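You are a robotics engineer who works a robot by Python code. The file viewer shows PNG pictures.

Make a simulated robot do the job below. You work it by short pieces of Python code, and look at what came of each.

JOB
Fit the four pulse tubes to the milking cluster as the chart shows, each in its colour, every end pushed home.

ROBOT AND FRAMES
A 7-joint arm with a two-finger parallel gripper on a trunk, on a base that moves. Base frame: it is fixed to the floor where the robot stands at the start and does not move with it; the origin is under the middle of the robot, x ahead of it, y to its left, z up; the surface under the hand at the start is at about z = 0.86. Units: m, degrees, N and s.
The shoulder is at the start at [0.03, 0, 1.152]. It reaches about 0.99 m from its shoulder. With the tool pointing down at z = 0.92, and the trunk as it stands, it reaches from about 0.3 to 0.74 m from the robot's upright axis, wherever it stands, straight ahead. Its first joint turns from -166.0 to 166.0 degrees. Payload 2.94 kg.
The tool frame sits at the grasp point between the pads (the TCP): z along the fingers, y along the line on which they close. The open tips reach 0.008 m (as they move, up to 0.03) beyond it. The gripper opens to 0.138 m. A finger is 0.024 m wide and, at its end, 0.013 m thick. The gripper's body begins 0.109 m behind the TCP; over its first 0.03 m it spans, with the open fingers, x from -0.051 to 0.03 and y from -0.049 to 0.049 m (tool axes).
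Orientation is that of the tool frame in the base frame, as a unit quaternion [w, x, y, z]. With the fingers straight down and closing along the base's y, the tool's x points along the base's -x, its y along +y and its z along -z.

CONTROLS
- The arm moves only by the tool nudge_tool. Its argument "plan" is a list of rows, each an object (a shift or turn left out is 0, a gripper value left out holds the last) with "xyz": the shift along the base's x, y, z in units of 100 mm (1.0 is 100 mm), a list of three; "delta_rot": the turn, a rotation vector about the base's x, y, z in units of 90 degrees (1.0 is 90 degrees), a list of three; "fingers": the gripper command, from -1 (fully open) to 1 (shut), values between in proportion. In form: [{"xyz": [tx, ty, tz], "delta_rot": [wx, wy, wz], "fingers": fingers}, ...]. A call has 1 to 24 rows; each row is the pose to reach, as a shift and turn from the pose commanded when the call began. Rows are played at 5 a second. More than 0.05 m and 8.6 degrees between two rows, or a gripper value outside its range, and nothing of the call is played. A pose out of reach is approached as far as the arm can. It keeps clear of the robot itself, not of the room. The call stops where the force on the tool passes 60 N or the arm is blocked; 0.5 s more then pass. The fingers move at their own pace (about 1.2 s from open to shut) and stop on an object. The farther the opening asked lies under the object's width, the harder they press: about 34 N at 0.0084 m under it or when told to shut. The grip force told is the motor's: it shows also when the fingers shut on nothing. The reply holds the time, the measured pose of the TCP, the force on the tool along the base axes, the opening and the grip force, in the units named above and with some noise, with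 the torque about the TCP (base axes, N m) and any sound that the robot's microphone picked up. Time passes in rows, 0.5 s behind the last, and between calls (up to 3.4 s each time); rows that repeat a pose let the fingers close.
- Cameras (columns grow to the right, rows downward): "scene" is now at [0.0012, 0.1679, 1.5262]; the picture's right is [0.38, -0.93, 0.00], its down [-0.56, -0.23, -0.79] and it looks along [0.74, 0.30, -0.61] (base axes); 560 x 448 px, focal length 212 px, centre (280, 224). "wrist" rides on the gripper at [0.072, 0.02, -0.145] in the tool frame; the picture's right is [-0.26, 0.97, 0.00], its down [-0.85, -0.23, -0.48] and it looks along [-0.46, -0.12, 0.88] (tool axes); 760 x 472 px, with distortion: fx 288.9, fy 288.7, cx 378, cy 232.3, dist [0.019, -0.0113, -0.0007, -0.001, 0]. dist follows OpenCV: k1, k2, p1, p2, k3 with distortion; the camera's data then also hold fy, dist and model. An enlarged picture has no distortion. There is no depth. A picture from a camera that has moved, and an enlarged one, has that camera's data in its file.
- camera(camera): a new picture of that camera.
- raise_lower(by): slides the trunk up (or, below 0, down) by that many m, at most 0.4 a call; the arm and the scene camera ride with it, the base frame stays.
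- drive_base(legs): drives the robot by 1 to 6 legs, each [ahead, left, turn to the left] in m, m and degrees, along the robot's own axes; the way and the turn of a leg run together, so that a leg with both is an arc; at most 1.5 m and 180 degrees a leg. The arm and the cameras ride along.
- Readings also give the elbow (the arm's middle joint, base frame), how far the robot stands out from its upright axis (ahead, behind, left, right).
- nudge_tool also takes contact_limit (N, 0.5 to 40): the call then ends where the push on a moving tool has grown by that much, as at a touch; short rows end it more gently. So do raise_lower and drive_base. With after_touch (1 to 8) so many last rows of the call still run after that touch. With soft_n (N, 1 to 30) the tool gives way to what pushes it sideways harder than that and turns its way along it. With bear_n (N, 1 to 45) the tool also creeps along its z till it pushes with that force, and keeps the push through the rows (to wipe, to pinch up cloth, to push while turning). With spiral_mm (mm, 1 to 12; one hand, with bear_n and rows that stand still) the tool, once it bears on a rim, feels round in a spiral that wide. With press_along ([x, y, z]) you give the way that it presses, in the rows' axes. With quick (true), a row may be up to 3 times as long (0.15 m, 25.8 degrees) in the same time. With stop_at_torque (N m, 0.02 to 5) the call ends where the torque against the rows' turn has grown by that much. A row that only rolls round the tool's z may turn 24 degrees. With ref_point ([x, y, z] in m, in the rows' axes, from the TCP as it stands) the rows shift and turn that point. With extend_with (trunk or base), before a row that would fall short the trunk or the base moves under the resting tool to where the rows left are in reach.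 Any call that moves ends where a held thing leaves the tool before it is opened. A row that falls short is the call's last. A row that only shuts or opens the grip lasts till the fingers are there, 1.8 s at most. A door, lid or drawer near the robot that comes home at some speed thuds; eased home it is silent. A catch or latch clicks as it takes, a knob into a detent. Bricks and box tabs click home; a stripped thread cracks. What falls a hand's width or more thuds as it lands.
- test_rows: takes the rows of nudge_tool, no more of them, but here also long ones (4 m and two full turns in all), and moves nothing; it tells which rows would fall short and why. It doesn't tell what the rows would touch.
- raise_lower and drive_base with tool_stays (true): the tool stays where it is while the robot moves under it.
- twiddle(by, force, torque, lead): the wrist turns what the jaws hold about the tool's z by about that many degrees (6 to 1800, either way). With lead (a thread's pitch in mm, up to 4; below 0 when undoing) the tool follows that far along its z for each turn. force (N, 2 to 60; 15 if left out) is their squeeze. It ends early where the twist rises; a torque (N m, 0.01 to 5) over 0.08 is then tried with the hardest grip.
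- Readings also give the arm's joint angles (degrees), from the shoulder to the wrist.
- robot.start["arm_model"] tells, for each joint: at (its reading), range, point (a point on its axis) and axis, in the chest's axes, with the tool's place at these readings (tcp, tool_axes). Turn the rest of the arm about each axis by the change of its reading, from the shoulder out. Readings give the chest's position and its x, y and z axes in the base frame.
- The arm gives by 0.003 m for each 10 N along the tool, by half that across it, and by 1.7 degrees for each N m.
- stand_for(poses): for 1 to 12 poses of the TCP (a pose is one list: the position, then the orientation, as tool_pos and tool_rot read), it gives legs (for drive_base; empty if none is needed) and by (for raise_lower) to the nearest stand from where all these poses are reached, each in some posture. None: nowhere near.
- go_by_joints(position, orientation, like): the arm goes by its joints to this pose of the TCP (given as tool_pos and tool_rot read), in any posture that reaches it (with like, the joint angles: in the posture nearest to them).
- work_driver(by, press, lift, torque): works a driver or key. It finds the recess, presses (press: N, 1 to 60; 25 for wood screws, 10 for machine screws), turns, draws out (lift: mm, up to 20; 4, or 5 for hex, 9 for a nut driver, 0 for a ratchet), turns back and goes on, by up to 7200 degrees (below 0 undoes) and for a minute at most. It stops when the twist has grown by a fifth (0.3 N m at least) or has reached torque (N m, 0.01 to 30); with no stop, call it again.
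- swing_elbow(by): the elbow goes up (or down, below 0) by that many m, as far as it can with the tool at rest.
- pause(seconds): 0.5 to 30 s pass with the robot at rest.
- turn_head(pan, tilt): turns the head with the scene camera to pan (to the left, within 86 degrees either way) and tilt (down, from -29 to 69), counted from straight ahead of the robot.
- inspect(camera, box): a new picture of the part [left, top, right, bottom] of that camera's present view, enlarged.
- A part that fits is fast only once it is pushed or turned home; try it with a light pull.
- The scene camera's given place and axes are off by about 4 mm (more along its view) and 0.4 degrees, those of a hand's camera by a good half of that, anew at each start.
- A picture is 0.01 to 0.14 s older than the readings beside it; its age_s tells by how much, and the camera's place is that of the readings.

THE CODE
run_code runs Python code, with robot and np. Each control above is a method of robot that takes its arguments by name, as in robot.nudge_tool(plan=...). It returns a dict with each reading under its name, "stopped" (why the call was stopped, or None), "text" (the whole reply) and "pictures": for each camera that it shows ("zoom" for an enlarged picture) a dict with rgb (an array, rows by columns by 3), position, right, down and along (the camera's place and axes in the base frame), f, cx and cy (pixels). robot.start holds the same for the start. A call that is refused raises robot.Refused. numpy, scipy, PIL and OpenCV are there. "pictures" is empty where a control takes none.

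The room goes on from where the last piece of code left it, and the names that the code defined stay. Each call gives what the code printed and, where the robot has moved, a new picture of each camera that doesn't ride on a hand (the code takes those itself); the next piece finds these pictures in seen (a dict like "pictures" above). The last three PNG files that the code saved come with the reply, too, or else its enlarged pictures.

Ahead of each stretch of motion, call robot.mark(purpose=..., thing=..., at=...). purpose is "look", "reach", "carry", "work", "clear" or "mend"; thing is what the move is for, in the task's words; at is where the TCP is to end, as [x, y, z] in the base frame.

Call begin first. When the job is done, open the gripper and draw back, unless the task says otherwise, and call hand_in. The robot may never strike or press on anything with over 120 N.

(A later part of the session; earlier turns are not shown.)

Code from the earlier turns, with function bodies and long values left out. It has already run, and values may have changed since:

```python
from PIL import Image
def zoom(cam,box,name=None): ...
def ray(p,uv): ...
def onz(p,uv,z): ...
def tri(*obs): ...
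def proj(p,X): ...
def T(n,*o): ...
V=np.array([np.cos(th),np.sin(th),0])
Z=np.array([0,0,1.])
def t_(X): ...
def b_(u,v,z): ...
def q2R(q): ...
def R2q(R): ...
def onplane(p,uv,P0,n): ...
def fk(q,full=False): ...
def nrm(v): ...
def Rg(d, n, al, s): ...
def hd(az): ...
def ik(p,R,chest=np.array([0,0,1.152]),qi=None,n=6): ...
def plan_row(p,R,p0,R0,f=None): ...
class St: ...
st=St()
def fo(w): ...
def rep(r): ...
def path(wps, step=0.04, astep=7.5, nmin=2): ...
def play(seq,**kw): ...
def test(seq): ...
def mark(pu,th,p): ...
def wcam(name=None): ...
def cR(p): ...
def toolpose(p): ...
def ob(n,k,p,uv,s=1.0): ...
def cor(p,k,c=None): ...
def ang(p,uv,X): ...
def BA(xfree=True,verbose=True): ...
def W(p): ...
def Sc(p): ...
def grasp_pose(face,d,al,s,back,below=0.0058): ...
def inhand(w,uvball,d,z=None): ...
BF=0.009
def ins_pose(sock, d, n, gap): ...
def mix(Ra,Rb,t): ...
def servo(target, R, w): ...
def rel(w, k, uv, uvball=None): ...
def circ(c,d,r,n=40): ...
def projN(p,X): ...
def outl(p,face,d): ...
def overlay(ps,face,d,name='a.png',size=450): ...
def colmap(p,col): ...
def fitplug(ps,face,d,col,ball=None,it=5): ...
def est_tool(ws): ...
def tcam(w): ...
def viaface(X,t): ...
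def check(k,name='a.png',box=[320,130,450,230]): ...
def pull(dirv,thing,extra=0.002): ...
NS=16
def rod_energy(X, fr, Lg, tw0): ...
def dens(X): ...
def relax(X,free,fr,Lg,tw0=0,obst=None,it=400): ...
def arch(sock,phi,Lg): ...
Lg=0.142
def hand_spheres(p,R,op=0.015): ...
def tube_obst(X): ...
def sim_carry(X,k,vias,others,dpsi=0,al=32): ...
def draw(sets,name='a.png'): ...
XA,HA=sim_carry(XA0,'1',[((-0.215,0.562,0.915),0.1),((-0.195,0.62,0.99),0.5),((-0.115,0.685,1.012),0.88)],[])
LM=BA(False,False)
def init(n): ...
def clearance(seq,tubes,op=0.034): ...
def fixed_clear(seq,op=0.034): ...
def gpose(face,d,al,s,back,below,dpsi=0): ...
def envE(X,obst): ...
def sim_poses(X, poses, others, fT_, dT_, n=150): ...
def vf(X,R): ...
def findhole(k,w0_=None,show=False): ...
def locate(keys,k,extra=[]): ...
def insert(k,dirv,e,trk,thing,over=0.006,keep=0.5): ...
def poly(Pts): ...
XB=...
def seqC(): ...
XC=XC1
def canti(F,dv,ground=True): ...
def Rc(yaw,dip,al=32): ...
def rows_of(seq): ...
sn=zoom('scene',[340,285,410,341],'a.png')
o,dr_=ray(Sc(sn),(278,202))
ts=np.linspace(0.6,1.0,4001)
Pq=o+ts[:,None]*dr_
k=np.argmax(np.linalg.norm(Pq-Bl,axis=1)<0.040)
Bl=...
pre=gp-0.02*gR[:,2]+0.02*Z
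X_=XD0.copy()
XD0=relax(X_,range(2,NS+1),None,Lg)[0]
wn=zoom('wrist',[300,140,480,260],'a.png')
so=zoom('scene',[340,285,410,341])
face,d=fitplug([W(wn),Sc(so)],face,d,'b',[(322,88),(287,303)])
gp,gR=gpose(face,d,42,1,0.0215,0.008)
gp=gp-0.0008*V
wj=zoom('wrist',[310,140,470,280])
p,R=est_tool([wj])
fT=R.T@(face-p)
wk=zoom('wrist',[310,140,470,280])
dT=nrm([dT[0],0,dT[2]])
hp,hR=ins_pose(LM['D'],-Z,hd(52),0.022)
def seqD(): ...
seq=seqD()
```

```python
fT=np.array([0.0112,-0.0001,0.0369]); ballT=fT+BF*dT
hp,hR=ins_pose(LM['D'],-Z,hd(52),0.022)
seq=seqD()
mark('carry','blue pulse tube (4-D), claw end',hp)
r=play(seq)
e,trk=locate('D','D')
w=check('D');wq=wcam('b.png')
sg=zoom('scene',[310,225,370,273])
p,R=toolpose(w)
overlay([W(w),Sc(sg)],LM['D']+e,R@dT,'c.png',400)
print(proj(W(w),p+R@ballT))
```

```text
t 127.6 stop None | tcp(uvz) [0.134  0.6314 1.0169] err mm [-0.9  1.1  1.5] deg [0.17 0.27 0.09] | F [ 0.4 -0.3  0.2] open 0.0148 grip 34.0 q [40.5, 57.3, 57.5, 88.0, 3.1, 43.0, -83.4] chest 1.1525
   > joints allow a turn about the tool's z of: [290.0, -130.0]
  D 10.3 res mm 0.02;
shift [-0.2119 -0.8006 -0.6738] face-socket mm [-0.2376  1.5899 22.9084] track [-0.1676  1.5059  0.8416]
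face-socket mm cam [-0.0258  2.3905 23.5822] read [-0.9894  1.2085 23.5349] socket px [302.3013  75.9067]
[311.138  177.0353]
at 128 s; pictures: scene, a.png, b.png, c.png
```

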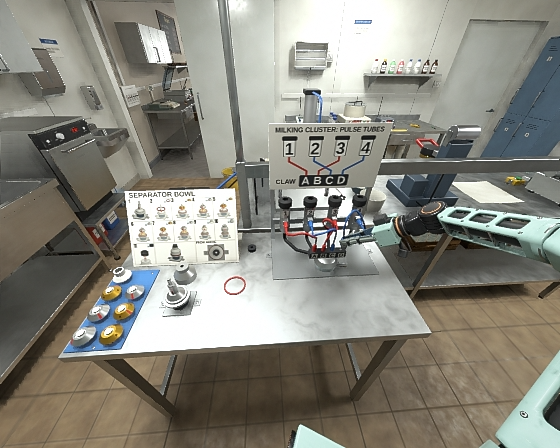

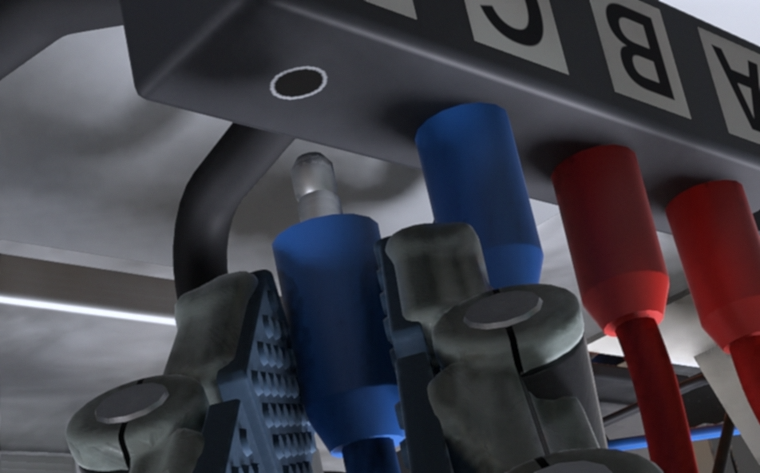

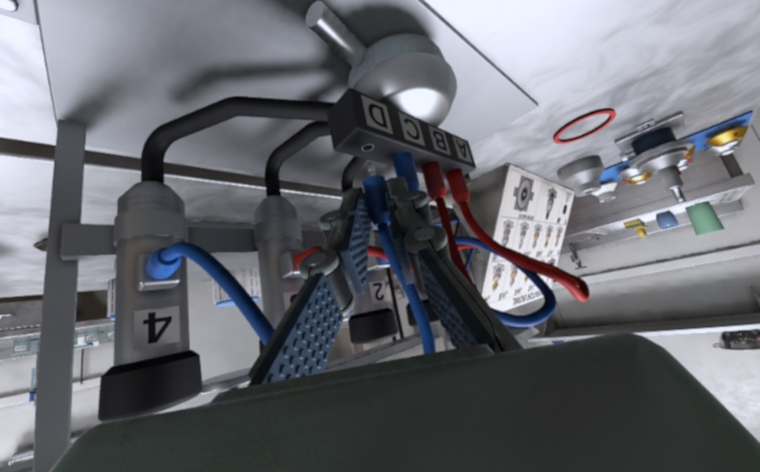

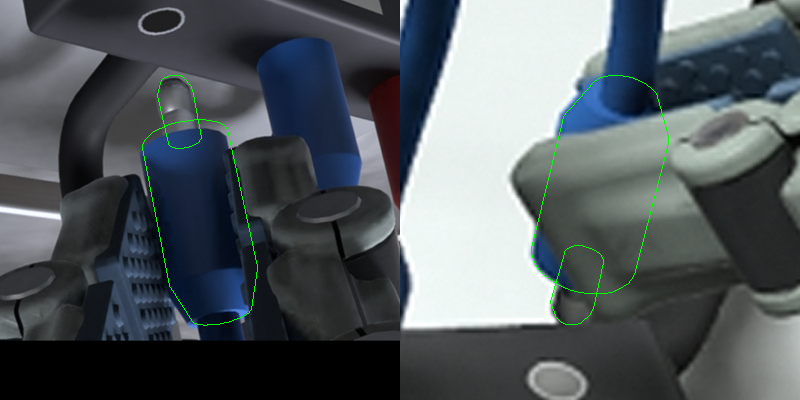

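```python
e2=rel(w,'D',(298.7,82.7),(314,175))
r=insert('D',-Z,(e+e2)/2,trk,'blue pulse tube (4-D), push home in D',over=0.008,keep=0.6)
w=check('D')
```

```text
face-socket mm [-0.459   1.2333 22.7377]
corr mm [ 0.2813 -0.8092 -0.    ] gap 0.02198146189909672
t 130.2 stop None | tcp(uvz) [0.1346 0.6302 0.9919] err mm [-0.5  0.7  6.4] deg [ 0.52  0.4  -0.01] | F [-2.5 -3.7 13.4] open 0.0148 grip 33.5 q [40.4, 59.9, 56.7, 88.4, 2.4, 40.9, -85.2] chest 1.152
   > joints allow a turn about the tool's z of: [290.0, -130.0]
   > heard: snap
face-socket mm cam [-0.9371  0.42   -0.7896] read [-0.4631  0.1858 -1.3412] socket px [321.4563 238.6046]
at 130 s; pictures: scene, a.png
```

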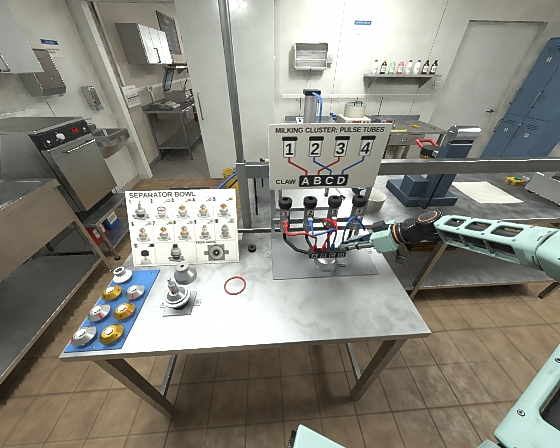

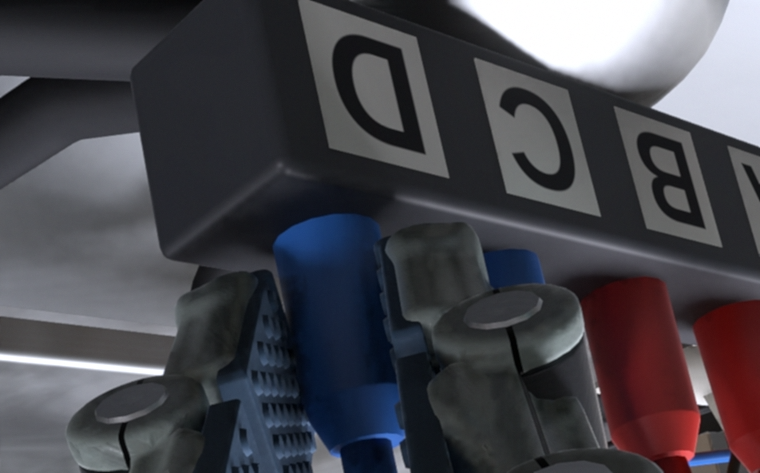

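```python
F2,mv=pull(-Z,'blue pulse tube (4-D), light pull at D',0.004)
w=check('D')
if F2>1.5 and mv<0.0025:
    mark('clear','blue pulse tube (4-D), claw end',st.p)
    r=play([(st.p,st.R,fo(0.025))])
sl=zoom('scene',[300,185,400,265],'b.png')
```

```text
t 131.1 stop None | tcp(uvz) [0.1345 0.6304 0.9921] err mm [-0.7  0.9 -3.2] deg [0.05 0.13 0.02] | F [-3.4  1.  -2.8] open 0.0148 grip 34.2 q [40.4, 59.3, 56.6, 88.7, 2.3, 41.0, -84.7] chest 1.1519
   > joints allow a turn about the tool's z of: [290.0, -130.0]
pull N 2.8 moved mm 0.2
face-socket mm cam [ 0.5196  0.7356 -1.229 ] read [-0.3798  0.0998 -1.3444] socket px [331.4405 241.9896]
t 131.8 stop None | tcp(uvz) [0.1373 0.63   0.9947] err mm [ 2.1  0.6 -0.6] deg [-0.05 -0.11 -0.09] | F [-0.2  0.8  0.4] open 0.0248 grip 0.0 q [40.3, 59.1, 56.6, 88.5, 2.3, 41.3, -84.6] chest 1.1522
   > mean force: [0.03, 0.76, -0.84]
   > joints allow a turn about the tool's z of: [290.0, -130.0]
at 132 s; pictures: scene, a.png, b.png
```

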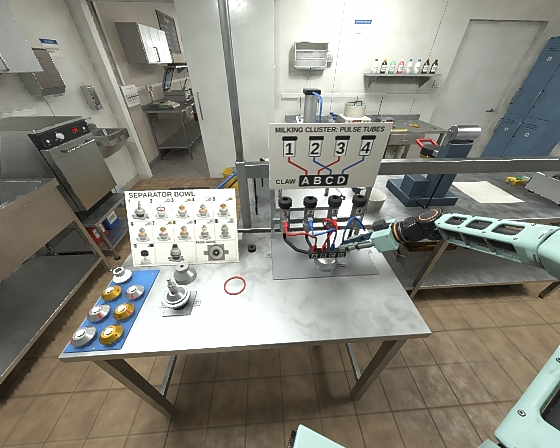

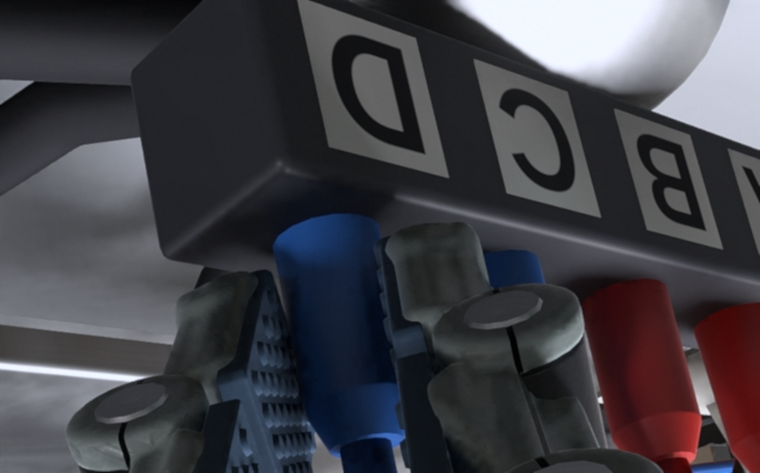

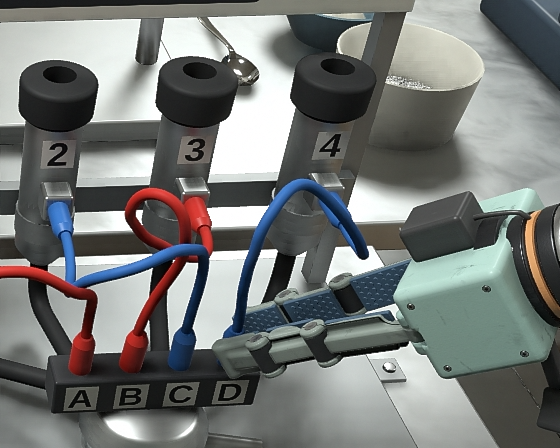

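```python
h=hd(52)
p1=st.p-0.05*h+0.012*Z; p2=st.p-0.11*h-0.02*V+0.025*Z; p3=st.p-0.15*h-0.07*V+0.06*Z
seq=path([(p1,st.R,fo(0.028)),(p2,st.R,fo(0.07)),(p3,st.R,-1.0)],step=0.028); test(seq); fixed_clear(seq,0.07)
mark('clear','milking cluster',p3)
r=play(seq)
sl=zoom('scene',[255,115,405,280],'a.png')
sl2=zoom('scene',[273,192,373,272],'b.png')
wq=wcam()
c=np.array([proj(W(wq),LM[k]) for k in 'ABCD1234']); print(c)
x0,y0=c.min(0)-25;x1,y1=c.max(0)+25
wz=zoom('wrist',[int(x0),int(y0),int(x1),int(y1)]); Image.fromarray(wz['rgb'][::-1,::-1]).save('c.png')
```

```text
9 rows: every row is in reach
fixture clearance mm [ 27.  47.  65.  84. 105. 126. 147. 169. 180.]
t 134.0 stop None | tcp(uvz) [0.2544 0.4655 1.0544] err mm [ 1.1 -1.6 -0.9] deg [ 0.08 -0.19 -0.16] | F [-0.1 -0.5  0.4] open 0.1374 grip 0.1 q [69.4, 50.8, 63.7, 98.5, 4.5, 56.3, -95.9] chest 1.1521
   > joints allow a turn about the tool's z of: [300.0, -130.0]
[[403.9467 210.964 ]
 [388.9714 209.1837]
 [372.3478 207.2649]
 [354.0332 205.3925]
 [403.9904 256.4567]
 [366.7949 257.7357]
 [318.9761 259.7472]
 [254.059  262.4681]]
at 134 s; pictures: scene, a.png, b.png, c.png
```

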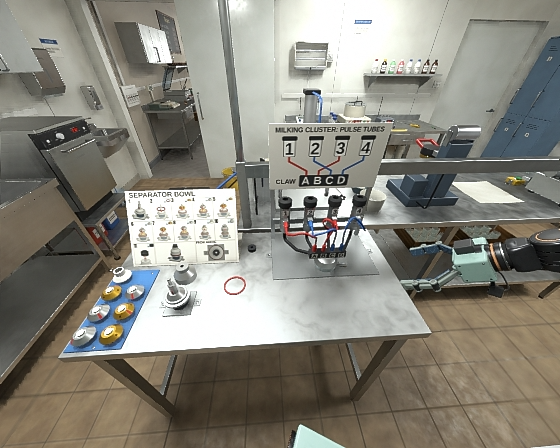

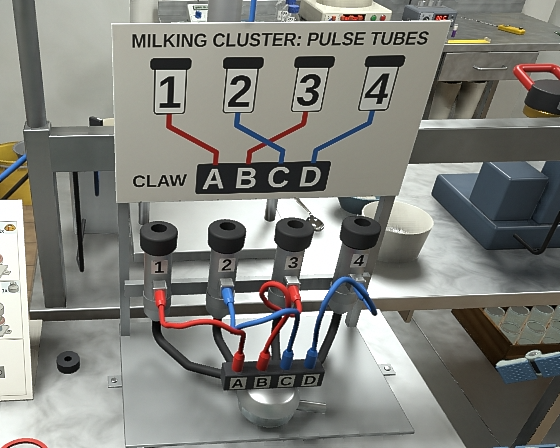

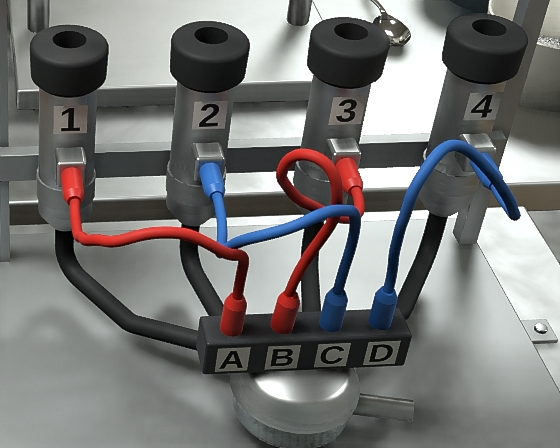

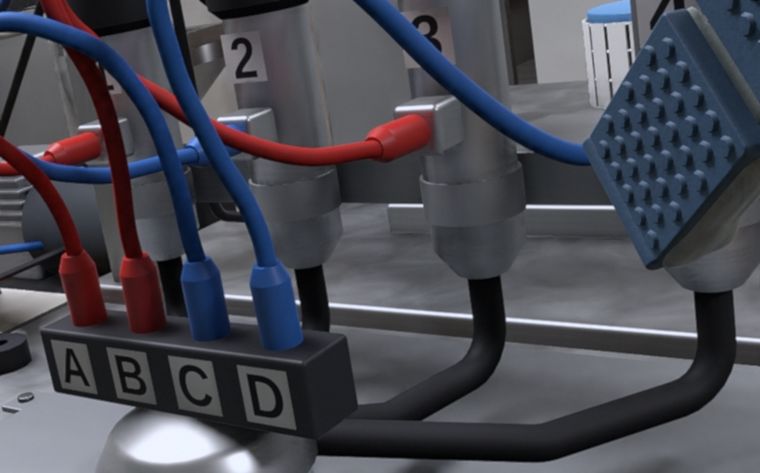

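```python
z=zoom('scene',[275,195,370,271]); tiles=[]
for k in '1234ABCD':
    overlay([Sc(z)],LM[k],V if k in '1234' else -Z,'t.png',240); tiles.append(np.array(Image.open('t.png')))
import os; os.remove('t.png')
Image.fromarray(np.vstack([np.hstack(tiles[:4]),np.hstack(tiles[4:])])).save('a.png')
```

```text
at 134 s; pictures: a.png
```

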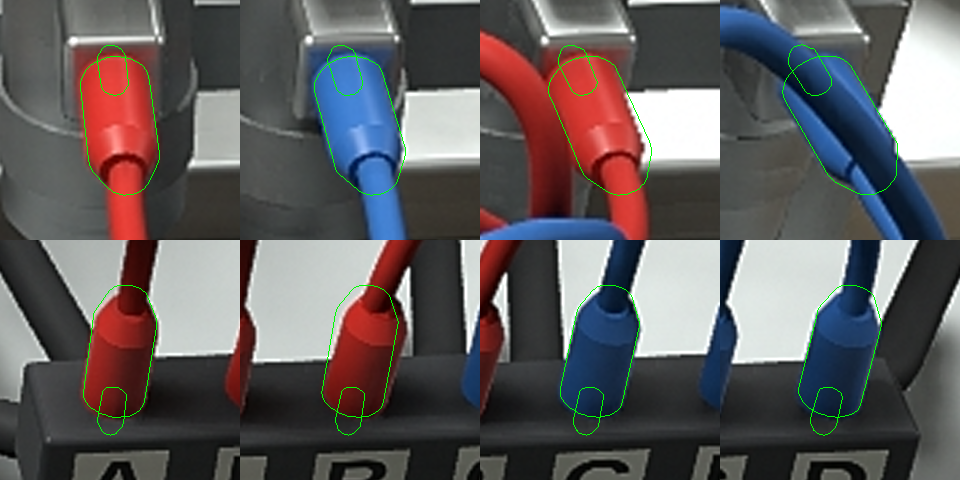

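Request:
hand_in()

```text
Handed in.
```

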